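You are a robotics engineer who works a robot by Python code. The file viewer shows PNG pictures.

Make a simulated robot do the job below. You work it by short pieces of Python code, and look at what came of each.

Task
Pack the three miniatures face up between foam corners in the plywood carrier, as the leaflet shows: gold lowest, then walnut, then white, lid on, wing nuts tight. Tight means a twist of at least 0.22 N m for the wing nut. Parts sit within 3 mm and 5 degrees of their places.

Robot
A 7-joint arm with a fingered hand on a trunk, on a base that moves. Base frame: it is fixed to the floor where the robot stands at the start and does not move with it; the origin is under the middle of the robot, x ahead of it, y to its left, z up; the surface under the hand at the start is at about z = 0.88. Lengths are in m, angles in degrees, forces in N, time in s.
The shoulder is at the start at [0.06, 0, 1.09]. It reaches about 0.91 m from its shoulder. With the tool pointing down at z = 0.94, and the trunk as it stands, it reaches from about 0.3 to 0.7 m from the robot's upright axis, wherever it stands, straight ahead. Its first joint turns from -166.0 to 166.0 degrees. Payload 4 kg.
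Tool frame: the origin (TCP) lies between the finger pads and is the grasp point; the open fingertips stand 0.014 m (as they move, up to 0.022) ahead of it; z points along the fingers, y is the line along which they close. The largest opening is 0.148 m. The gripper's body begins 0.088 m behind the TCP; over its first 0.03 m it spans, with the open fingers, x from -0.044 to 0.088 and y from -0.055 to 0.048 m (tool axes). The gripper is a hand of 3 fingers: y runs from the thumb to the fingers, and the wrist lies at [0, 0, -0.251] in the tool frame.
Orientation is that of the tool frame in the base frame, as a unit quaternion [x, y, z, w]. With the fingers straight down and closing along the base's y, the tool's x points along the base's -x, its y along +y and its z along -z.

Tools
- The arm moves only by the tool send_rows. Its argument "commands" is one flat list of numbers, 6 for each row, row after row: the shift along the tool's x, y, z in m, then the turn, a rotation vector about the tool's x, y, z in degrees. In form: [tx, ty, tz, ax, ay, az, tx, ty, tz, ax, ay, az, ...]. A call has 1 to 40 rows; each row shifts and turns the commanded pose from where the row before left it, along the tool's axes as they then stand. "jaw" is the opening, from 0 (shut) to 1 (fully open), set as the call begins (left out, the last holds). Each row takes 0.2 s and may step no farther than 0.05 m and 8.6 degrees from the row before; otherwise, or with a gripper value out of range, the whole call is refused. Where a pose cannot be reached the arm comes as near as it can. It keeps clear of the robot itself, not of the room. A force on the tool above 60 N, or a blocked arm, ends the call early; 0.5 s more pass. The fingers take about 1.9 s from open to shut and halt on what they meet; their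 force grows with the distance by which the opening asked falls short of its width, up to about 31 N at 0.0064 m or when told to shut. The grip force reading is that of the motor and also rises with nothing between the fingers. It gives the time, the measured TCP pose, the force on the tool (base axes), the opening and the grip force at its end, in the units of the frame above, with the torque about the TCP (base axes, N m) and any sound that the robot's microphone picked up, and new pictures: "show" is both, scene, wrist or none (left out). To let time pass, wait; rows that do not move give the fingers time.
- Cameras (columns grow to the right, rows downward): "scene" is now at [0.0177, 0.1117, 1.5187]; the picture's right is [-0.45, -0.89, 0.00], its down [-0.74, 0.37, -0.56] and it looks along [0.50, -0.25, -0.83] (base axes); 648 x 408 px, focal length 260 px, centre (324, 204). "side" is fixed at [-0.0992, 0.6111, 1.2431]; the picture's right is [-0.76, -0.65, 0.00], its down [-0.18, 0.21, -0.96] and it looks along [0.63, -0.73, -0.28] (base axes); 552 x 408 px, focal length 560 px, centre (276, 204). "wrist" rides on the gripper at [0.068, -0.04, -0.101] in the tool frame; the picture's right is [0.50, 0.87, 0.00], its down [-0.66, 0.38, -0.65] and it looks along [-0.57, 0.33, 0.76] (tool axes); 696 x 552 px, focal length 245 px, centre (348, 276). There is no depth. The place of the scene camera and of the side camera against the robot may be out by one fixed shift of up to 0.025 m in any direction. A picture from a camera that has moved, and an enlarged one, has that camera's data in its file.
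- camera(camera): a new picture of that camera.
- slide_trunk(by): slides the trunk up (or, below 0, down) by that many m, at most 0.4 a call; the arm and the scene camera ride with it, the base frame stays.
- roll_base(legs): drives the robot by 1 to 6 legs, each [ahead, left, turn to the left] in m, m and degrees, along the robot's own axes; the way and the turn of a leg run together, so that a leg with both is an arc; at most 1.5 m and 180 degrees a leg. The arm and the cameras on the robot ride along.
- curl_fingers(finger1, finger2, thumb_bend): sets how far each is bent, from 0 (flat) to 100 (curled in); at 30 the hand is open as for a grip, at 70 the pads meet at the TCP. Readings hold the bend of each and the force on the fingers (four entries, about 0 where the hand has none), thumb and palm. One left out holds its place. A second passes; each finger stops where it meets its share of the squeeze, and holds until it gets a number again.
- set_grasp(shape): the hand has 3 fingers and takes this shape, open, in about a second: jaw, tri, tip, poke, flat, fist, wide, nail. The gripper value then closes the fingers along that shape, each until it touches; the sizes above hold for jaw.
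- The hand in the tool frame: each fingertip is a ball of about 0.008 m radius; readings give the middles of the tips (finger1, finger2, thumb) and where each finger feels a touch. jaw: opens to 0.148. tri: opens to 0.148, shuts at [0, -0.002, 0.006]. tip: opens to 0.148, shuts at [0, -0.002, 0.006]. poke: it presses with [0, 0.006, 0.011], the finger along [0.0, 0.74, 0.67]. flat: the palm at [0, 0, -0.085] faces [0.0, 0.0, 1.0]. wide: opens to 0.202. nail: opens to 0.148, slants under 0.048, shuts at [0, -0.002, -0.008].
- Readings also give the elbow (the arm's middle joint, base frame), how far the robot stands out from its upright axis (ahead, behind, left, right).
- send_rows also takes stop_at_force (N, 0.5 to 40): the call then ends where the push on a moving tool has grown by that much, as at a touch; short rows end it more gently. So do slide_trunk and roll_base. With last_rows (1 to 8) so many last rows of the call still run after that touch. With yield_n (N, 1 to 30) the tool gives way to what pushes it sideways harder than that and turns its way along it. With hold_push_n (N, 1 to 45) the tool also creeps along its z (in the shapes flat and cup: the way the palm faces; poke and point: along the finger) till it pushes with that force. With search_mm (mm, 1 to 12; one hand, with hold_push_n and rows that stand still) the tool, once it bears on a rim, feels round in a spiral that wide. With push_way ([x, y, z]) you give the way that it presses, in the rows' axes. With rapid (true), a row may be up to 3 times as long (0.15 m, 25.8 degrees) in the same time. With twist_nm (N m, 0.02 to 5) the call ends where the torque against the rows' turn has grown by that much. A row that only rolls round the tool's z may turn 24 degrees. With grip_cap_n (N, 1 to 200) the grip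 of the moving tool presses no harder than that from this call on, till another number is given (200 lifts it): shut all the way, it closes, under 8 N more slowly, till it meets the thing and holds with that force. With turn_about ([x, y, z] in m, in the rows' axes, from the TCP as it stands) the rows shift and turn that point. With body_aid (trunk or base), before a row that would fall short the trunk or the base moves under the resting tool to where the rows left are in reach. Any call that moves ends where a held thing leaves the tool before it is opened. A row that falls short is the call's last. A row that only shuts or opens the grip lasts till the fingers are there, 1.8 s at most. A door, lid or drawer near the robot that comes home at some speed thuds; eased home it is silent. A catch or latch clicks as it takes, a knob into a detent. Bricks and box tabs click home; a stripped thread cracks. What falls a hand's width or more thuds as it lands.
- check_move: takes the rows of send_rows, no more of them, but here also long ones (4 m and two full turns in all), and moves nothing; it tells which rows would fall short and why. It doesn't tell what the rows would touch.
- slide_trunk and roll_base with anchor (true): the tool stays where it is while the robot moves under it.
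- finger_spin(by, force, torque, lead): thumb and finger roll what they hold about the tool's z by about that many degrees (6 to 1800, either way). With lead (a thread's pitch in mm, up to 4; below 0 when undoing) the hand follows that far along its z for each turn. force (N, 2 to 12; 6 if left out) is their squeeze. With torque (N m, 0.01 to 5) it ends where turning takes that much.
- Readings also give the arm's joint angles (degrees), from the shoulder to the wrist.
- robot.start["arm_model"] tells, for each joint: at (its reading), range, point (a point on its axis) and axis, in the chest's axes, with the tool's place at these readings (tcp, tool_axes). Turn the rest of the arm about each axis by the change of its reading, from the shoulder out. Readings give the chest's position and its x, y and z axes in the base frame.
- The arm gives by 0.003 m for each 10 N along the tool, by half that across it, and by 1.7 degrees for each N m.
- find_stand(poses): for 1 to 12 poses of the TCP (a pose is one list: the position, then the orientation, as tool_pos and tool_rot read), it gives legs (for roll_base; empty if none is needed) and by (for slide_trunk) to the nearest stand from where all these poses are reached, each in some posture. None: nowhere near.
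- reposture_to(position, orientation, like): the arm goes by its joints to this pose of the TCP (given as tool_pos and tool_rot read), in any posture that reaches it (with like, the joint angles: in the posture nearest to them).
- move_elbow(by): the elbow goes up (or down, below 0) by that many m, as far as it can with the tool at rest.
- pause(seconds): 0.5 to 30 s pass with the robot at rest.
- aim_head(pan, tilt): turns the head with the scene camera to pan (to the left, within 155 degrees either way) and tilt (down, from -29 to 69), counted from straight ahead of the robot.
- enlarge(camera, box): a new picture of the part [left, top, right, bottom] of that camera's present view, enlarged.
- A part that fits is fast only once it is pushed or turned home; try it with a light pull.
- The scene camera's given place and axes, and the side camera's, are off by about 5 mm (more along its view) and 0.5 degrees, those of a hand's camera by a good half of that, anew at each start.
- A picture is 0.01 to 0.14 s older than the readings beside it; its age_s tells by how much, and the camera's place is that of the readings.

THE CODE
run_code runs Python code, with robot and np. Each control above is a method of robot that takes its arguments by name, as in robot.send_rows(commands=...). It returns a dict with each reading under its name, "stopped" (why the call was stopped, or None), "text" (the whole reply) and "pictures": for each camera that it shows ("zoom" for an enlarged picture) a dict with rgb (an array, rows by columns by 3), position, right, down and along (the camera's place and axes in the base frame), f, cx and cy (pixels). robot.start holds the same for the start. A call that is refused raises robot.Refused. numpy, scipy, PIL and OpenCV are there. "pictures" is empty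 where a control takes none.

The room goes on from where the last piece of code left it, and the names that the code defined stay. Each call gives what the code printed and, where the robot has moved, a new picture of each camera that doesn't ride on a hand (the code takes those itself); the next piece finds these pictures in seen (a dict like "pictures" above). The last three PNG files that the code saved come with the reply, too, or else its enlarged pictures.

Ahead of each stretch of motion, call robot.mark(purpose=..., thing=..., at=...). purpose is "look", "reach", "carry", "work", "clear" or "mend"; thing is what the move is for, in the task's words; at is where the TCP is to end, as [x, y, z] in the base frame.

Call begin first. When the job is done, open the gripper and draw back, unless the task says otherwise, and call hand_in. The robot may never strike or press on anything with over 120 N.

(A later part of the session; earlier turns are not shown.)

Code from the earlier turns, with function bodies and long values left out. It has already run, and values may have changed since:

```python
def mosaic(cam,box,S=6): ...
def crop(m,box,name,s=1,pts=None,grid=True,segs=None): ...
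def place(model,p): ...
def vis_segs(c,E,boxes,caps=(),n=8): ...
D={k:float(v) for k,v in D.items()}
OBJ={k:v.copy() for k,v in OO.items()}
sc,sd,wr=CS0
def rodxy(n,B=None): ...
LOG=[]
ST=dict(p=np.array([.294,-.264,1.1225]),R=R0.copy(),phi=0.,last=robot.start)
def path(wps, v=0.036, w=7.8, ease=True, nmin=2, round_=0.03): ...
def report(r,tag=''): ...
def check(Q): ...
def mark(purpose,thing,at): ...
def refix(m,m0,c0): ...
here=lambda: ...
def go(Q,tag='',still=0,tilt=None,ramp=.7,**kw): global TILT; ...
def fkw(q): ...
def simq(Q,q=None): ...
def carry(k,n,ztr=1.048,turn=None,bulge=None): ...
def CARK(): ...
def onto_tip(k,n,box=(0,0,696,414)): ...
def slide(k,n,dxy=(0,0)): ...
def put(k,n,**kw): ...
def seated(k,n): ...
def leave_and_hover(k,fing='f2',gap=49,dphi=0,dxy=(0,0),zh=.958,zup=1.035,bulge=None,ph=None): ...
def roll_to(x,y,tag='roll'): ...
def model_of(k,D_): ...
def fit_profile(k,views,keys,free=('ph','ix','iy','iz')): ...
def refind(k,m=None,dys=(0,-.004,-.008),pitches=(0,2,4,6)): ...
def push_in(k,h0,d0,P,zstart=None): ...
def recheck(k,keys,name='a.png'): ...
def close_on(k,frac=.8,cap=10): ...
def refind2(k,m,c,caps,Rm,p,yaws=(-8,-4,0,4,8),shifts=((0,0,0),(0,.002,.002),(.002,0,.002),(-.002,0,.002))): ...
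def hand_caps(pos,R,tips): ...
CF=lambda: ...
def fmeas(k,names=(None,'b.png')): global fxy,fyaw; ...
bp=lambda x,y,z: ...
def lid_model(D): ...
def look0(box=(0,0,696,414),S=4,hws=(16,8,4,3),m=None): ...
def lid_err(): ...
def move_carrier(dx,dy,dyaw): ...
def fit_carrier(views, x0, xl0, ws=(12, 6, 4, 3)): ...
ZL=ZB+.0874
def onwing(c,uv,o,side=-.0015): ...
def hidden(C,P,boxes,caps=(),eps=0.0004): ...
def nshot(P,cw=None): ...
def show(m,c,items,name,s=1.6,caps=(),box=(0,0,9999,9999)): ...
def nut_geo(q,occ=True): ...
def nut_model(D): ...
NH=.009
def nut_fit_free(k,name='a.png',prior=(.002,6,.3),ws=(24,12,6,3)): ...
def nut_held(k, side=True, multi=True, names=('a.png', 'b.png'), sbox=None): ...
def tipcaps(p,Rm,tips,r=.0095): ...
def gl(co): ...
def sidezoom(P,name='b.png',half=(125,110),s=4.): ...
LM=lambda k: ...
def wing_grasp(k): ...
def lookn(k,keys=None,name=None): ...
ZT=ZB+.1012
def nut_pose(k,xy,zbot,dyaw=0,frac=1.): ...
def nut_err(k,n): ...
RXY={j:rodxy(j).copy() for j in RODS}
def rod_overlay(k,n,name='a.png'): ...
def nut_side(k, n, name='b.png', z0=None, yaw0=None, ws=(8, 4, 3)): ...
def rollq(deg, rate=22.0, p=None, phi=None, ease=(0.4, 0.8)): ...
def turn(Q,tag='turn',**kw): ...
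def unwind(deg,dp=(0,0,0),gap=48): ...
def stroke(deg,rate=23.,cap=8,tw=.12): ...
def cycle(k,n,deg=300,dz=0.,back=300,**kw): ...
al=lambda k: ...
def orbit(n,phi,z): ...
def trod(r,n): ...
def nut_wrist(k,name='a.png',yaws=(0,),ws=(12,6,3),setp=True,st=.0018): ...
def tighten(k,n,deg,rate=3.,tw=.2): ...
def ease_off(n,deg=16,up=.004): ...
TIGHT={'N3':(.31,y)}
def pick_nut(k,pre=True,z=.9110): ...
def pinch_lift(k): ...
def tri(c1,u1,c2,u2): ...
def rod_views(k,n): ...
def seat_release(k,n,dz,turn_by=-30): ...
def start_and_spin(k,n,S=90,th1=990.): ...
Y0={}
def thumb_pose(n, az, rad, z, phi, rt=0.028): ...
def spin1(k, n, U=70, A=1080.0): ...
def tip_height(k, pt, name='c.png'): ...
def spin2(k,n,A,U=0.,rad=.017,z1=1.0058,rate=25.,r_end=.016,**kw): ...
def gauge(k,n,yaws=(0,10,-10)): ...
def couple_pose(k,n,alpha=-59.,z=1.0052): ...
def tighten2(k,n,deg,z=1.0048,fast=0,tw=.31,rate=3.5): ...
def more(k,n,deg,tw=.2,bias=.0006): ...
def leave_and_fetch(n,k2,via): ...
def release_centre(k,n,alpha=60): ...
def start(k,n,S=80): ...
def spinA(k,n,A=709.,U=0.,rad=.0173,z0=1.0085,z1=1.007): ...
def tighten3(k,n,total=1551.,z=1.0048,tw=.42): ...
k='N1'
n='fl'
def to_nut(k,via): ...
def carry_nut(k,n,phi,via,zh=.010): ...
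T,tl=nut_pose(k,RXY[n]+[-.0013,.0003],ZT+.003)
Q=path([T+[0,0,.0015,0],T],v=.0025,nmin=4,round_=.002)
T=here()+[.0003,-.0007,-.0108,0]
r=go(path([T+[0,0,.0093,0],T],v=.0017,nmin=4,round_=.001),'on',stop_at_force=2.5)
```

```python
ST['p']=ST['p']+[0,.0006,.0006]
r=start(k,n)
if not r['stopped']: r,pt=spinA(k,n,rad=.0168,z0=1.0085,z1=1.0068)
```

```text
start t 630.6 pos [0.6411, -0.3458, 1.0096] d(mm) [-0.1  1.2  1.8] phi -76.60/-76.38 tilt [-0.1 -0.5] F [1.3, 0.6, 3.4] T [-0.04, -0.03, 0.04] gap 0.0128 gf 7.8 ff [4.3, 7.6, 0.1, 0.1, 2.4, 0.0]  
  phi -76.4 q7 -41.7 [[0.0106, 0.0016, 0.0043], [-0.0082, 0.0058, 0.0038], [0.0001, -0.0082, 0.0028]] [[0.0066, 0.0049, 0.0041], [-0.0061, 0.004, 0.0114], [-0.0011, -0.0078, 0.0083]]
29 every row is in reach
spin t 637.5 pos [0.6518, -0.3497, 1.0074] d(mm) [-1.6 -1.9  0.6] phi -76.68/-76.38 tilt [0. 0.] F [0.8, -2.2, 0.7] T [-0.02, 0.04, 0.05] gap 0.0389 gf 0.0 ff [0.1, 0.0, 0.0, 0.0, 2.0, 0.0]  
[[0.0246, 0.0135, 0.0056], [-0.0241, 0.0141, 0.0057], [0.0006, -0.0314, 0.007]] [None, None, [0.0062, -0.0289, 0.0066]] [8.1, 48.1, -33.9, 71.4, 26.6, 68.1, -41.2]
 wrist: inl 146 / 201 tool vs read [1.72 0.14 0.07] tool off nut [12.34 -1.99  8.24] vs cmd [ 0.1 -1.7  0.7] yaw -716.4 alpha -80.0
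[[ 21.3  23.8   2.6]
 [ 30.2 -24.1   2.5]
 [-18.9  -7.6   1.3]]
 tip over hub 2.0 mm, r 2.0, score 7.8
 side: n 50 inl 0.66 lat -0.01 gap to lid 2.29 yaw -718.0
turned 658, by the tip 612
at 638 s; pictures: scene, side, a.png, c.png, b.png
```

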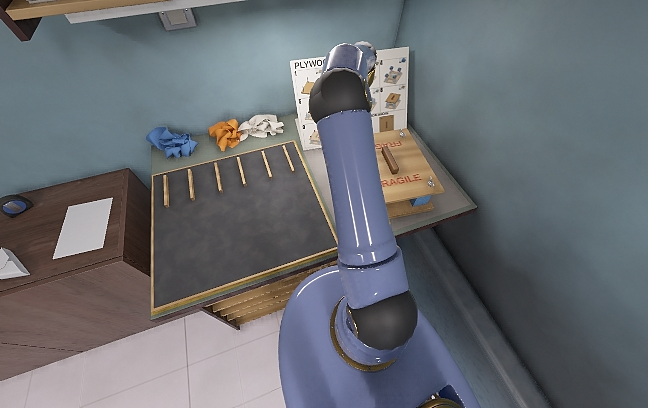

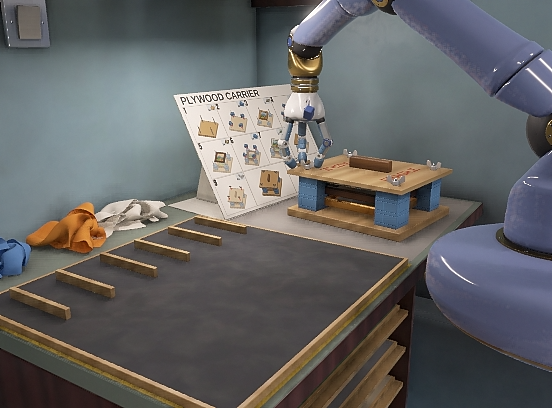

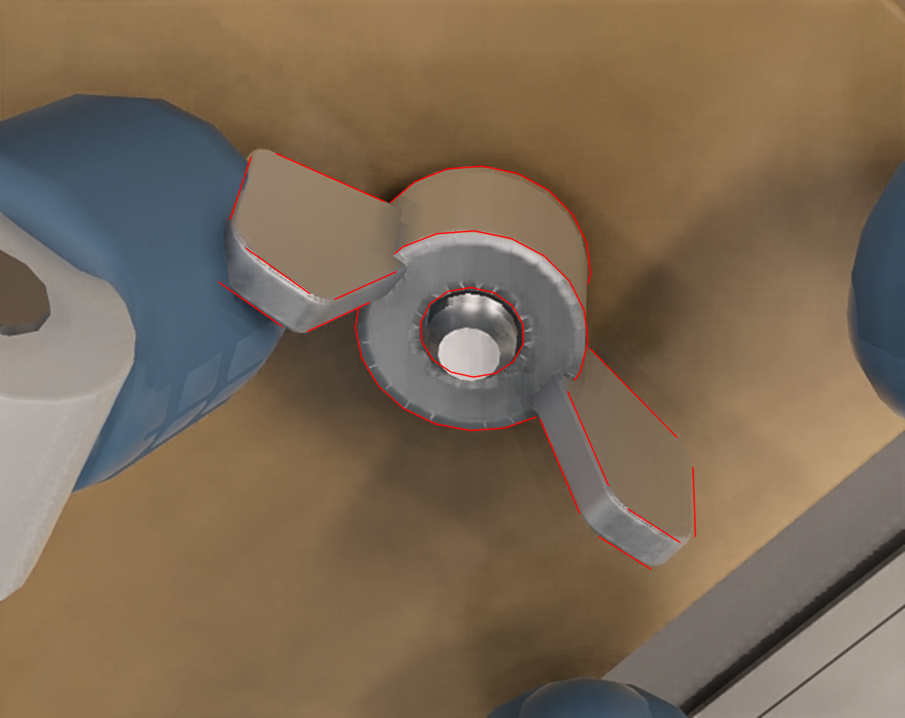

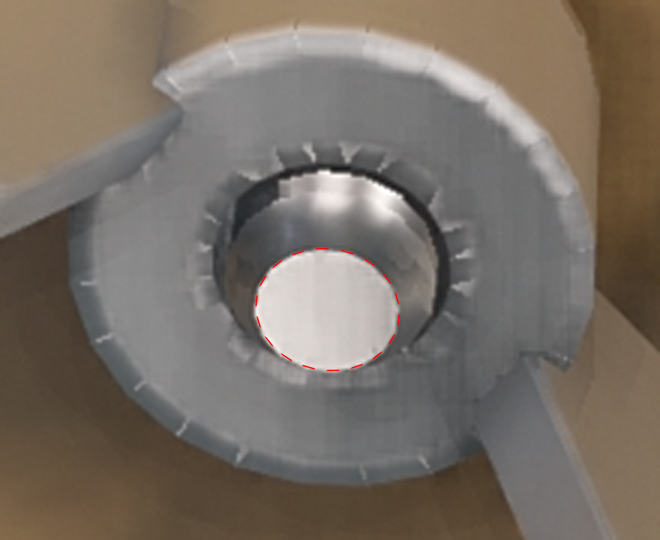

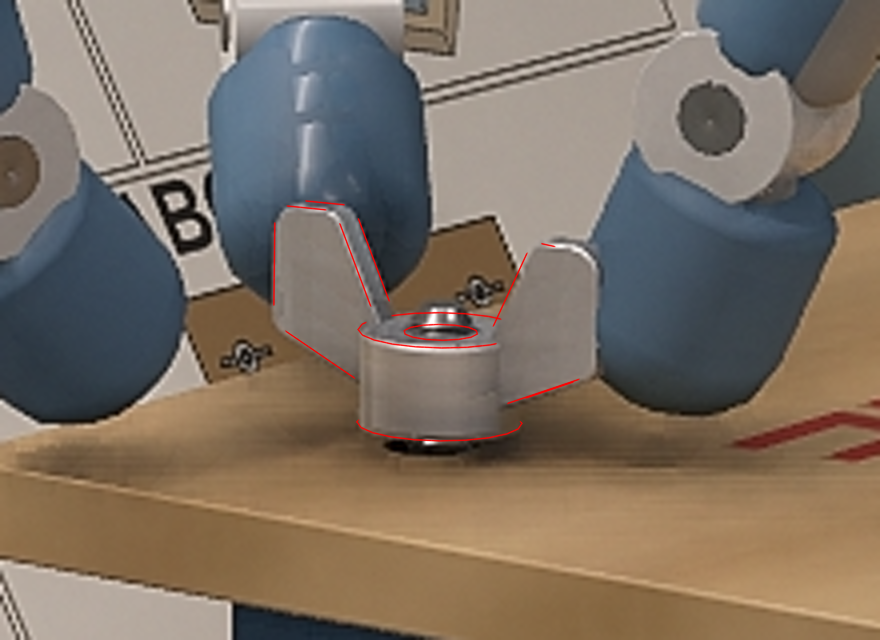

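```python
ST['p']=ST['p']+[0,-.0005,.0002]
r=spin2(k,n,780.,U=-60.,rad=.0166,z1=1.0056,rate=27.,r_end=.016)
OBJ[k][3]-=780; OBJ[k][2]=ZT-.0004-(Y0[k]-OBJ[k][3])/360*.001
pt,h=gauge(k,n); print('turned %.0f, by the tip %.0f'%(Y0[k]-OBJ[k][3],(h-.3)*360))
if np.linalg.norm(r['ft_force'][:2])<5 and -86<al(k)<-58:
    r=robot.curl_fingers(finger1=71.5,thumb_bend=59.5); report(r,'curl'); print(r['fingertips'],r.get('touch'),r['bend'])
    pt=nut_wrist(k,setp=False,yaws=(0,-8,-16)); print(np.round(ST['tipsn'],1),'turned %.0f'%(Y0[k]-OBJ[k][3]))
```

```text
31 every row is in reach
spin t 644.3 pos [0.6461, -0.3584, 1.0065] d(mm) [-1.3  0.2  0.9] phi -136.31/-136.38 tilt [-0.02 -0.26] F [-1.5, -0.7, 0.6] T [-0.02, 0.04, 0.03] gap 0.0387 gf 0.0 ff [0.0, 0.1, 0.1, 0.0, 2.1, 0.1]  
[[0.0246, 0.0135, 0.0056], [-0.0241, 0.0141, 0.0057], [0.0001, -0.0305, 0.0071]] [None, None, [0.0056, -0.0287, 0.0073]] [3.1, 50.7, -45.2, 73.2, 35.7, 69.9, 12.0]
 wrist: inl 138 / 195 tool vs read [ 0.37 -0.11  0.11] tool off nut [  5.3  -10.94   9.51] vs cmd [-1.   0.1  1. ] yaw -1500.3 alpha -76.1
[[ 19.3  26.3   4.1]
 [ 31.6 -20.8   3.8]
 [-17.5  -8.1   2.3]]
 tip over hub 4.2 mm, r 2.0, score 4.3
 side: n 9 inl 0.89 lat -0.36 gap to lid -0.19 yaw -1500.3
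turned 1442, by the tip 1404
curl t 645.6 pos [0.6476, -0.3578, 1.0074] d(mm) [0.2 0.8 1.8] phi -136.31/-136.38 tilt [ 0.09 -0.21] F [0.9, 0.1, -0.1] T [0.03, -0.02, 0.02] gap 0.0161 gf 1.0 ff [2.0, 0.0, 0.0, 0.0, 0.8, 0.1]  
[[0.0044, 0.0026, 0.0051], [-0.0241, 0.0141, 0.0057], [0.0005, -0.0279, 0.0065]] [[-0.0016, 0.0, 0.0052], None, [0.0056, -0.0248, 0.0061]] [71.0, 59.0, 60.0]
 wrist: inl 83 / 130 tool vs read [0.72 0.68 0.03] tool off nut [ 7.15 -9.55 10.33] vs cmd [0.9 1.5 1.8] yaw -1508.3 alpha -68.1
[[ 12.3   8.2   5.3]
 [ 33.6 -14.    4.6]
 [-14.5  -6.8   3.7]] turned 1450
at 646 s; pictures: scene, side, c.png, b.png, a.png
```

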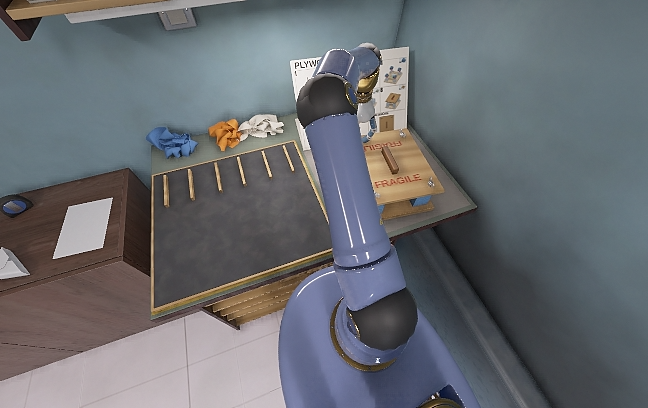

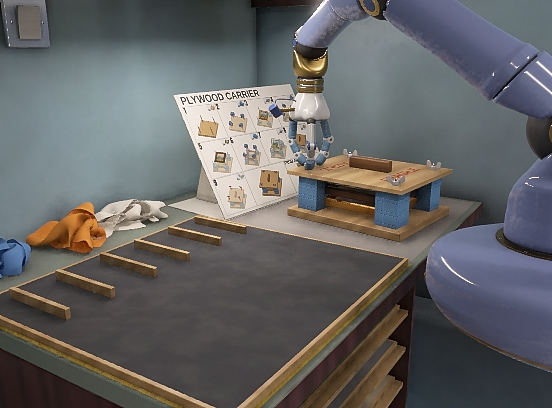

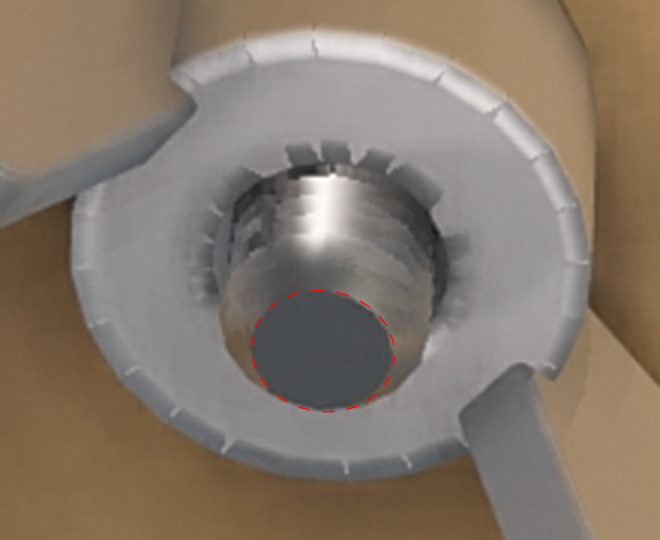

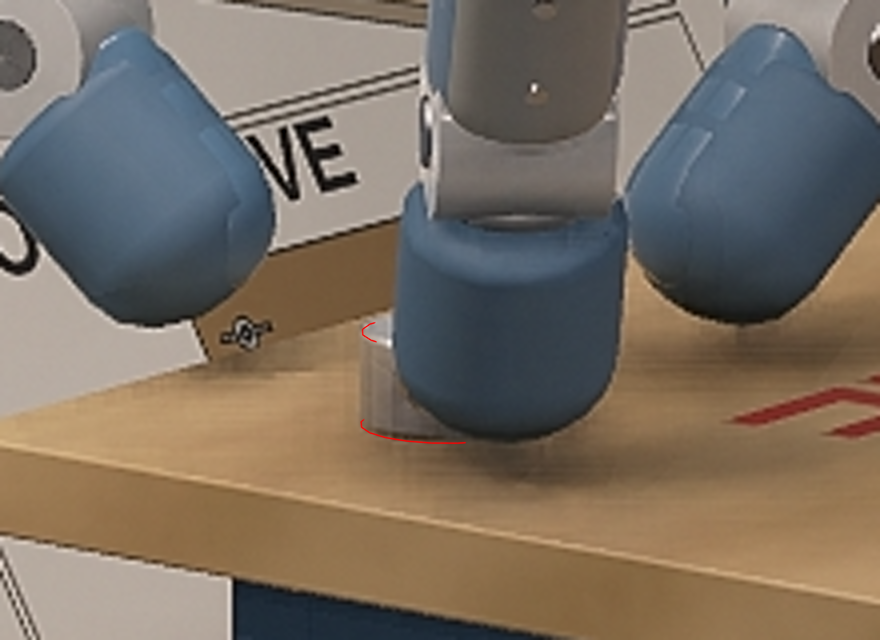

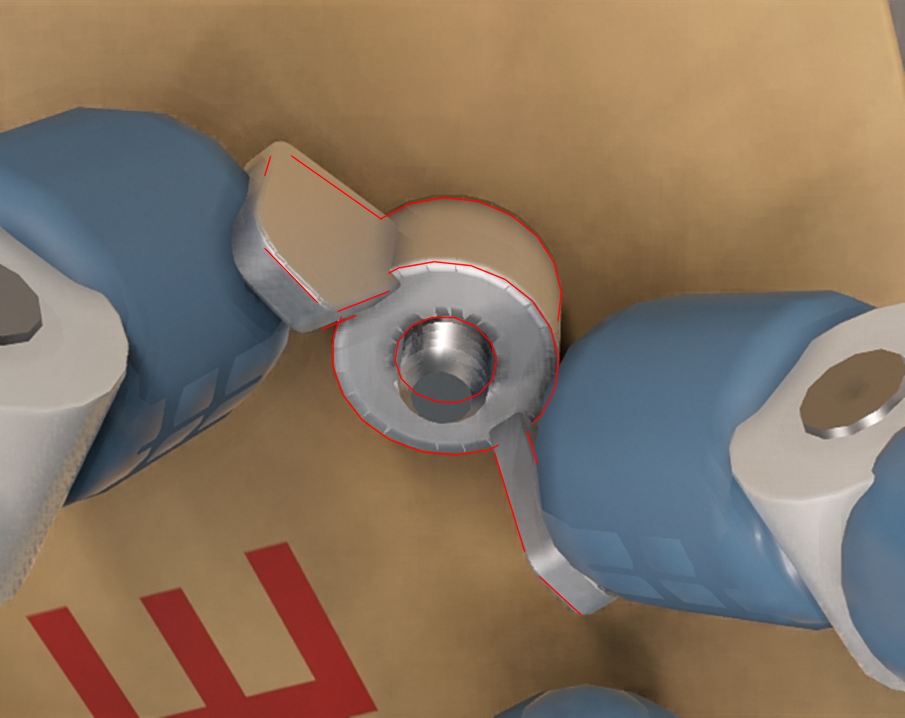

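```python
ST['p']=ST['p']+[0,.0003,.0007]
r=tighten3(k,n,total=1549.); print(r['joint angles'],r['elbow'])
```

```text
28 deg 109.5456366594999 every row is in reach
tighten t 656.6 pos [0.6271, -0.35, 1.0057] d(mm) [-1.7 -0.2  0.9] phi -245.35/-245.93 tilt [-0.06 -0.1 ] F [1.0, 1.5, 0.1] T [-0.02, 0.03, 0.37] gap 0.0186 gf 12.1 ff [11.0, 0.0, 0.0, 0.0, 12.7, 0.1]  
  phi -245.9 q7 110.8 [[0.0078, 0.0044, 0.0063], [-0.0241, 0.0141, 0.0057], [-0.0002, -0.0294, 0.0062]] [[0.0028, 0.0023, 0.0066], None, [0.0046, -0.0289, 0.0045]]
 wrist: inl 95 / 156 tool vs read [0.67 0.41 0.06] tool off nut [-13.41  -2.02   8.86] vs cmd [-1.   0.2  1. ] yaw -1605.9 alpha -80.0
[[ 16.4   7.2   2.6]
 [ 31.7 -22.4   3.1]
 [-15.4  -6.8   2.8]]
  twist about the rod 0.354, from fingers 0.376, turned 1548
[-8.1, 57.7, -66.0, 79.5, 52.7, 76.0, 110.8] [0.3805, -0.1445, 1.3147]
at 657 s; pictures: scene, side, a.png
```

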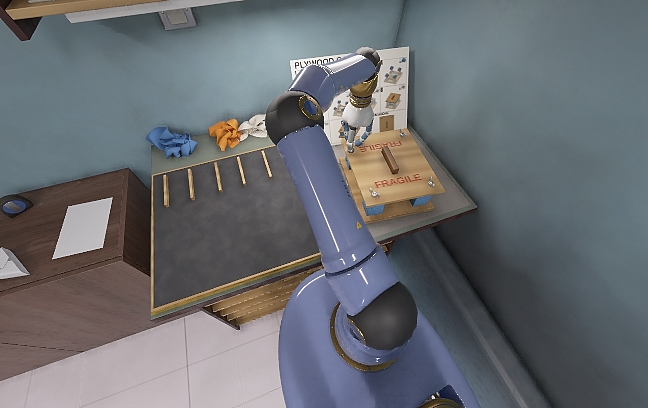

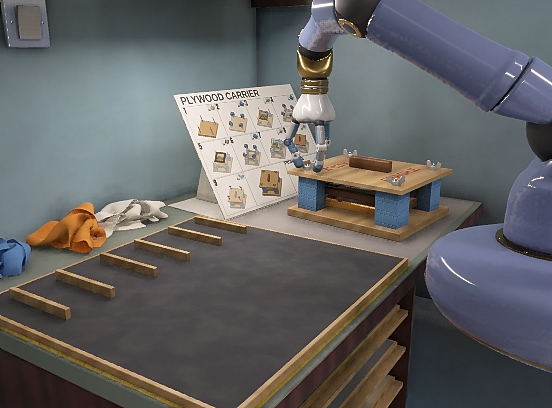

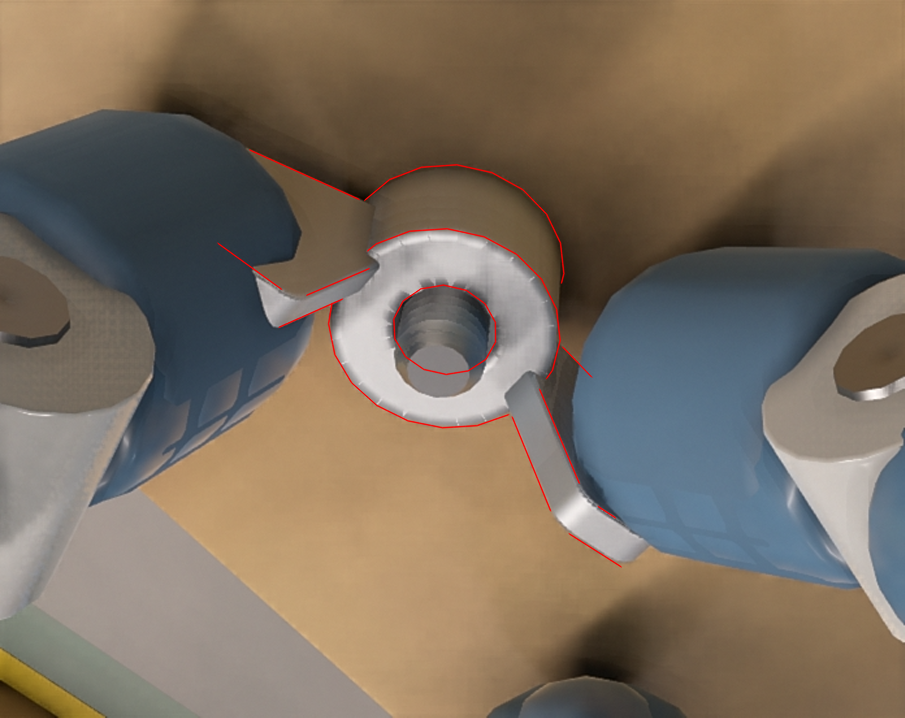

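```python
TIGHT[k]=(.35,OBJ[k][3])
T=np.r_[.52,-.20,1.13,ST['phi']+40]
mark('clear','wing nut',T)
Q0=ease_off(n); keep=ST['p'].copy(),ST['phi']; ST['p'],ST['phi']=Q0[-1][:3].copy(),Q0[-1][3]
Q1=path([Q0[-1]+[0,0,.06,0],T],v=.032,w=6,round_=.04); ST['p'],ST['phi']=keep
Q=np.array(Q0+list(Q1)); c_=check(Q); print(len(Q),c_); assert 'every row' in c_
r=go(Q,'clear',jaw=90/148)
ms=mosaic('side',[280,126,464,262],S=6); cs=refix(ms,None,sd); caps=hand_caps(ST['p'],ST['R'],ST['last']['fingertips'])
x,P=fit_carrier([(ms,cs,caps)],[.00767,-.00264,-.96],[.00135,.0005,.001,-.3,0,0])
PL=[place(model_of(j,D),P[j]) for j in P]; BX=sum([o[1] for o in PL],[])
crop(ms,[0,0,9999,9999],'a.png',1.,grid=False)
crop(ms,[0,0,9999,9999],'c.png',1.,segs=sum([vis_segs(cs,o[0],BX,caps) for o in PL],[]),grid=False)
for k_,n_ in (('N3','nl'),('N2','fr'),('N0','nr'),('N1','fl')):
    print(k_,n_,'tightened at',TIGHT[k_]); OBJ[k_][:2]=rodxy(n_)+[.0006,-.0002]; OBJ[k_][2]=ZL+NH; nut_side(k_,n_,name=None,yaw0=TIGHT[k_][1])
print([ (t,l['sound']) for t,_,_,l in LOG if 'sound' in l])
```

```text
13 every row is in reach
clear t 659.7 pos [0.5206, -0.1987, 1.1296] d(mm) [ 0.6  1.3 -0.4] phi -206.35/-205.93 tilt [-0.16 -0.2 ] F [0.3, 0.4, -0.6] T [-0.01, -0.01, -0.01] gap 0.0904 gf 0.1 ff [0.0, 0.1, 0.1, 0.0, 0.1, 0.1]  
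carrier shift [ 7.95 -2.62 -1.03] lid off [1.13 0.84 0.94] yaw, tilt [-0.18 -0.05  0.02] rms 0.53 640 sd [0.06 0.09 0.03]
N3 nl tightened at (0.31, np.float64(-1585.4813648181455))
 side: n 68 inl 0.65 lat -0.55 gap to lid -0.10 yaw -1585.2
N2 fr tightened at (0.305, np.float64(-1612.223599785431))
 side: n 54 inl 0.54 lat -0.31 gap to lid 0.12 yaw -1610.7
N0 nr tightened at (0.35, np.float64(-1632.1041052535227))
 side: n 64 inl 0.73 lat -0.41 gap to lid 0.34 yaw -1629.7
N1 fl tightened at (0.35, np.float64(-1605.9067988536292))
 side: n 61 inl 0.62 lat -0.71 gap to lid -0.20 yaw -1602.8
[]
at 660 s; pictures: scene, side, a.png, c.png
```

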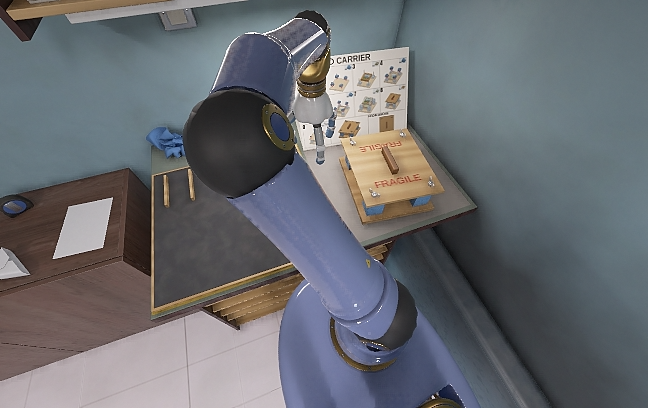

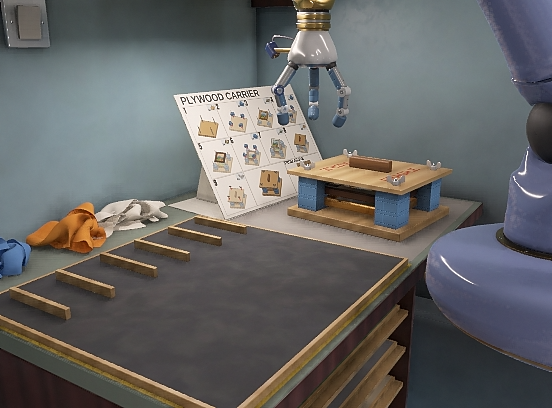

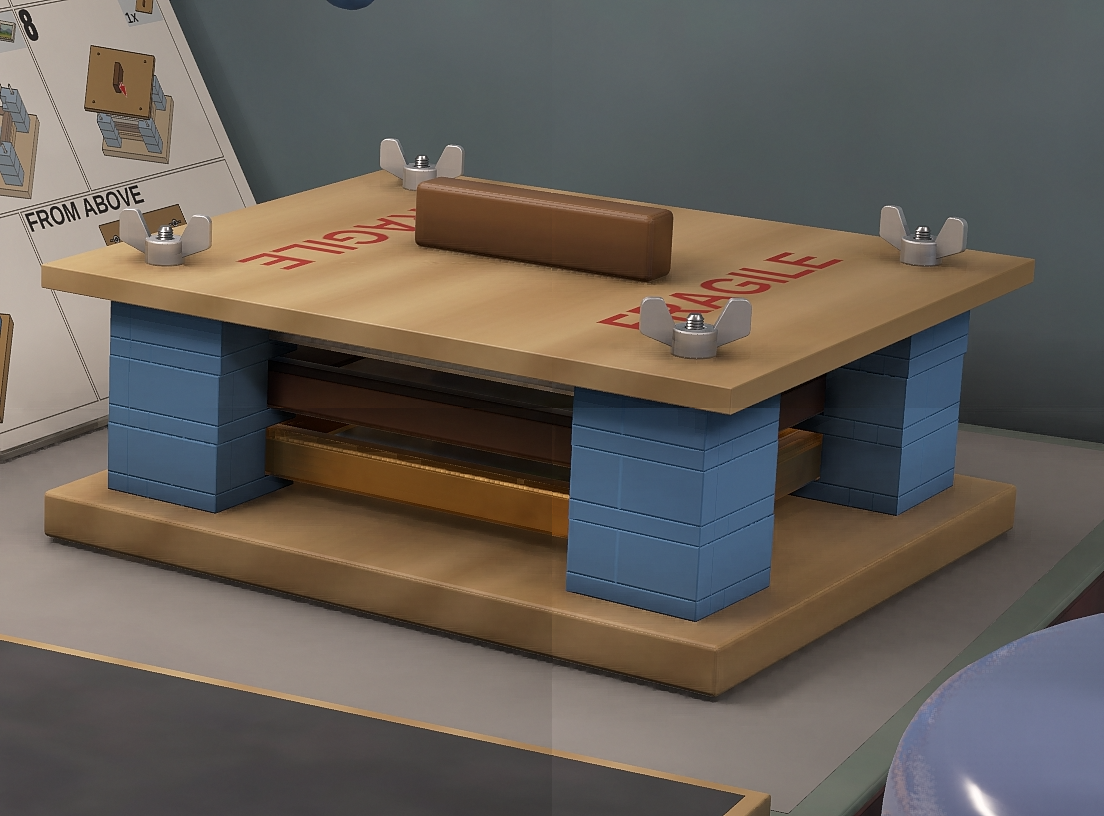

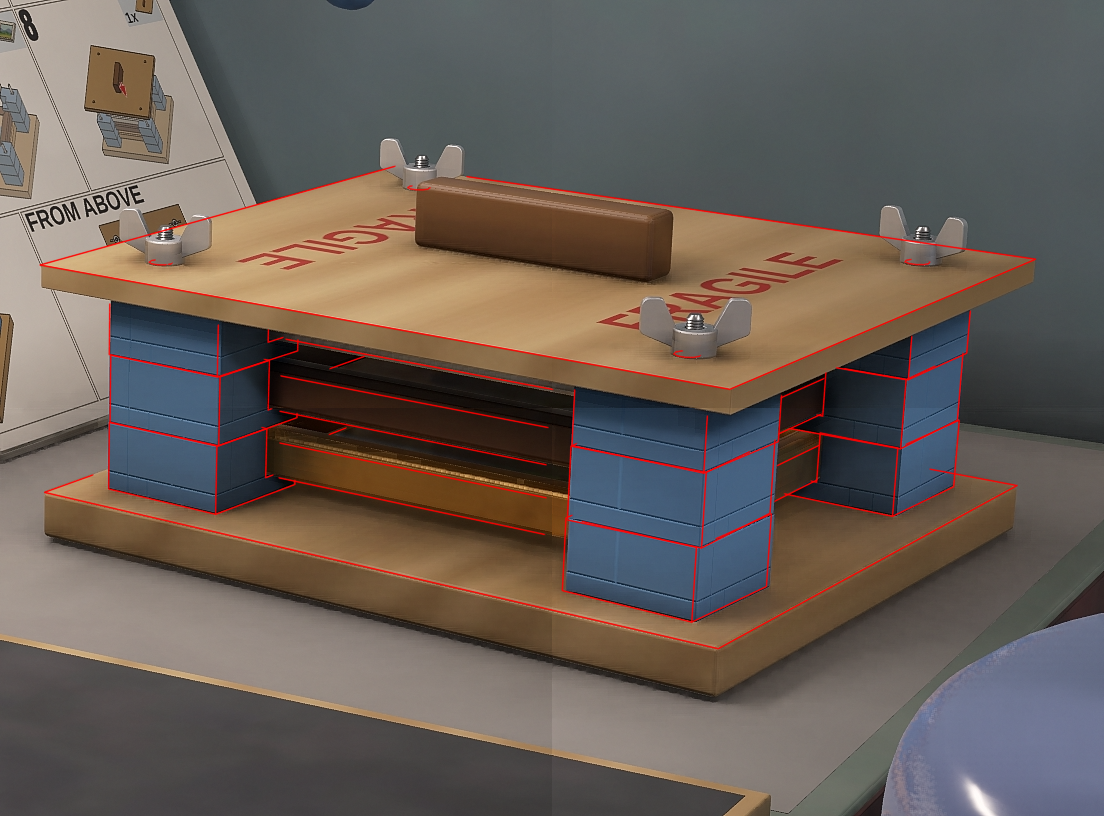

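Request:
hand_in()

```text
Handed in.
```

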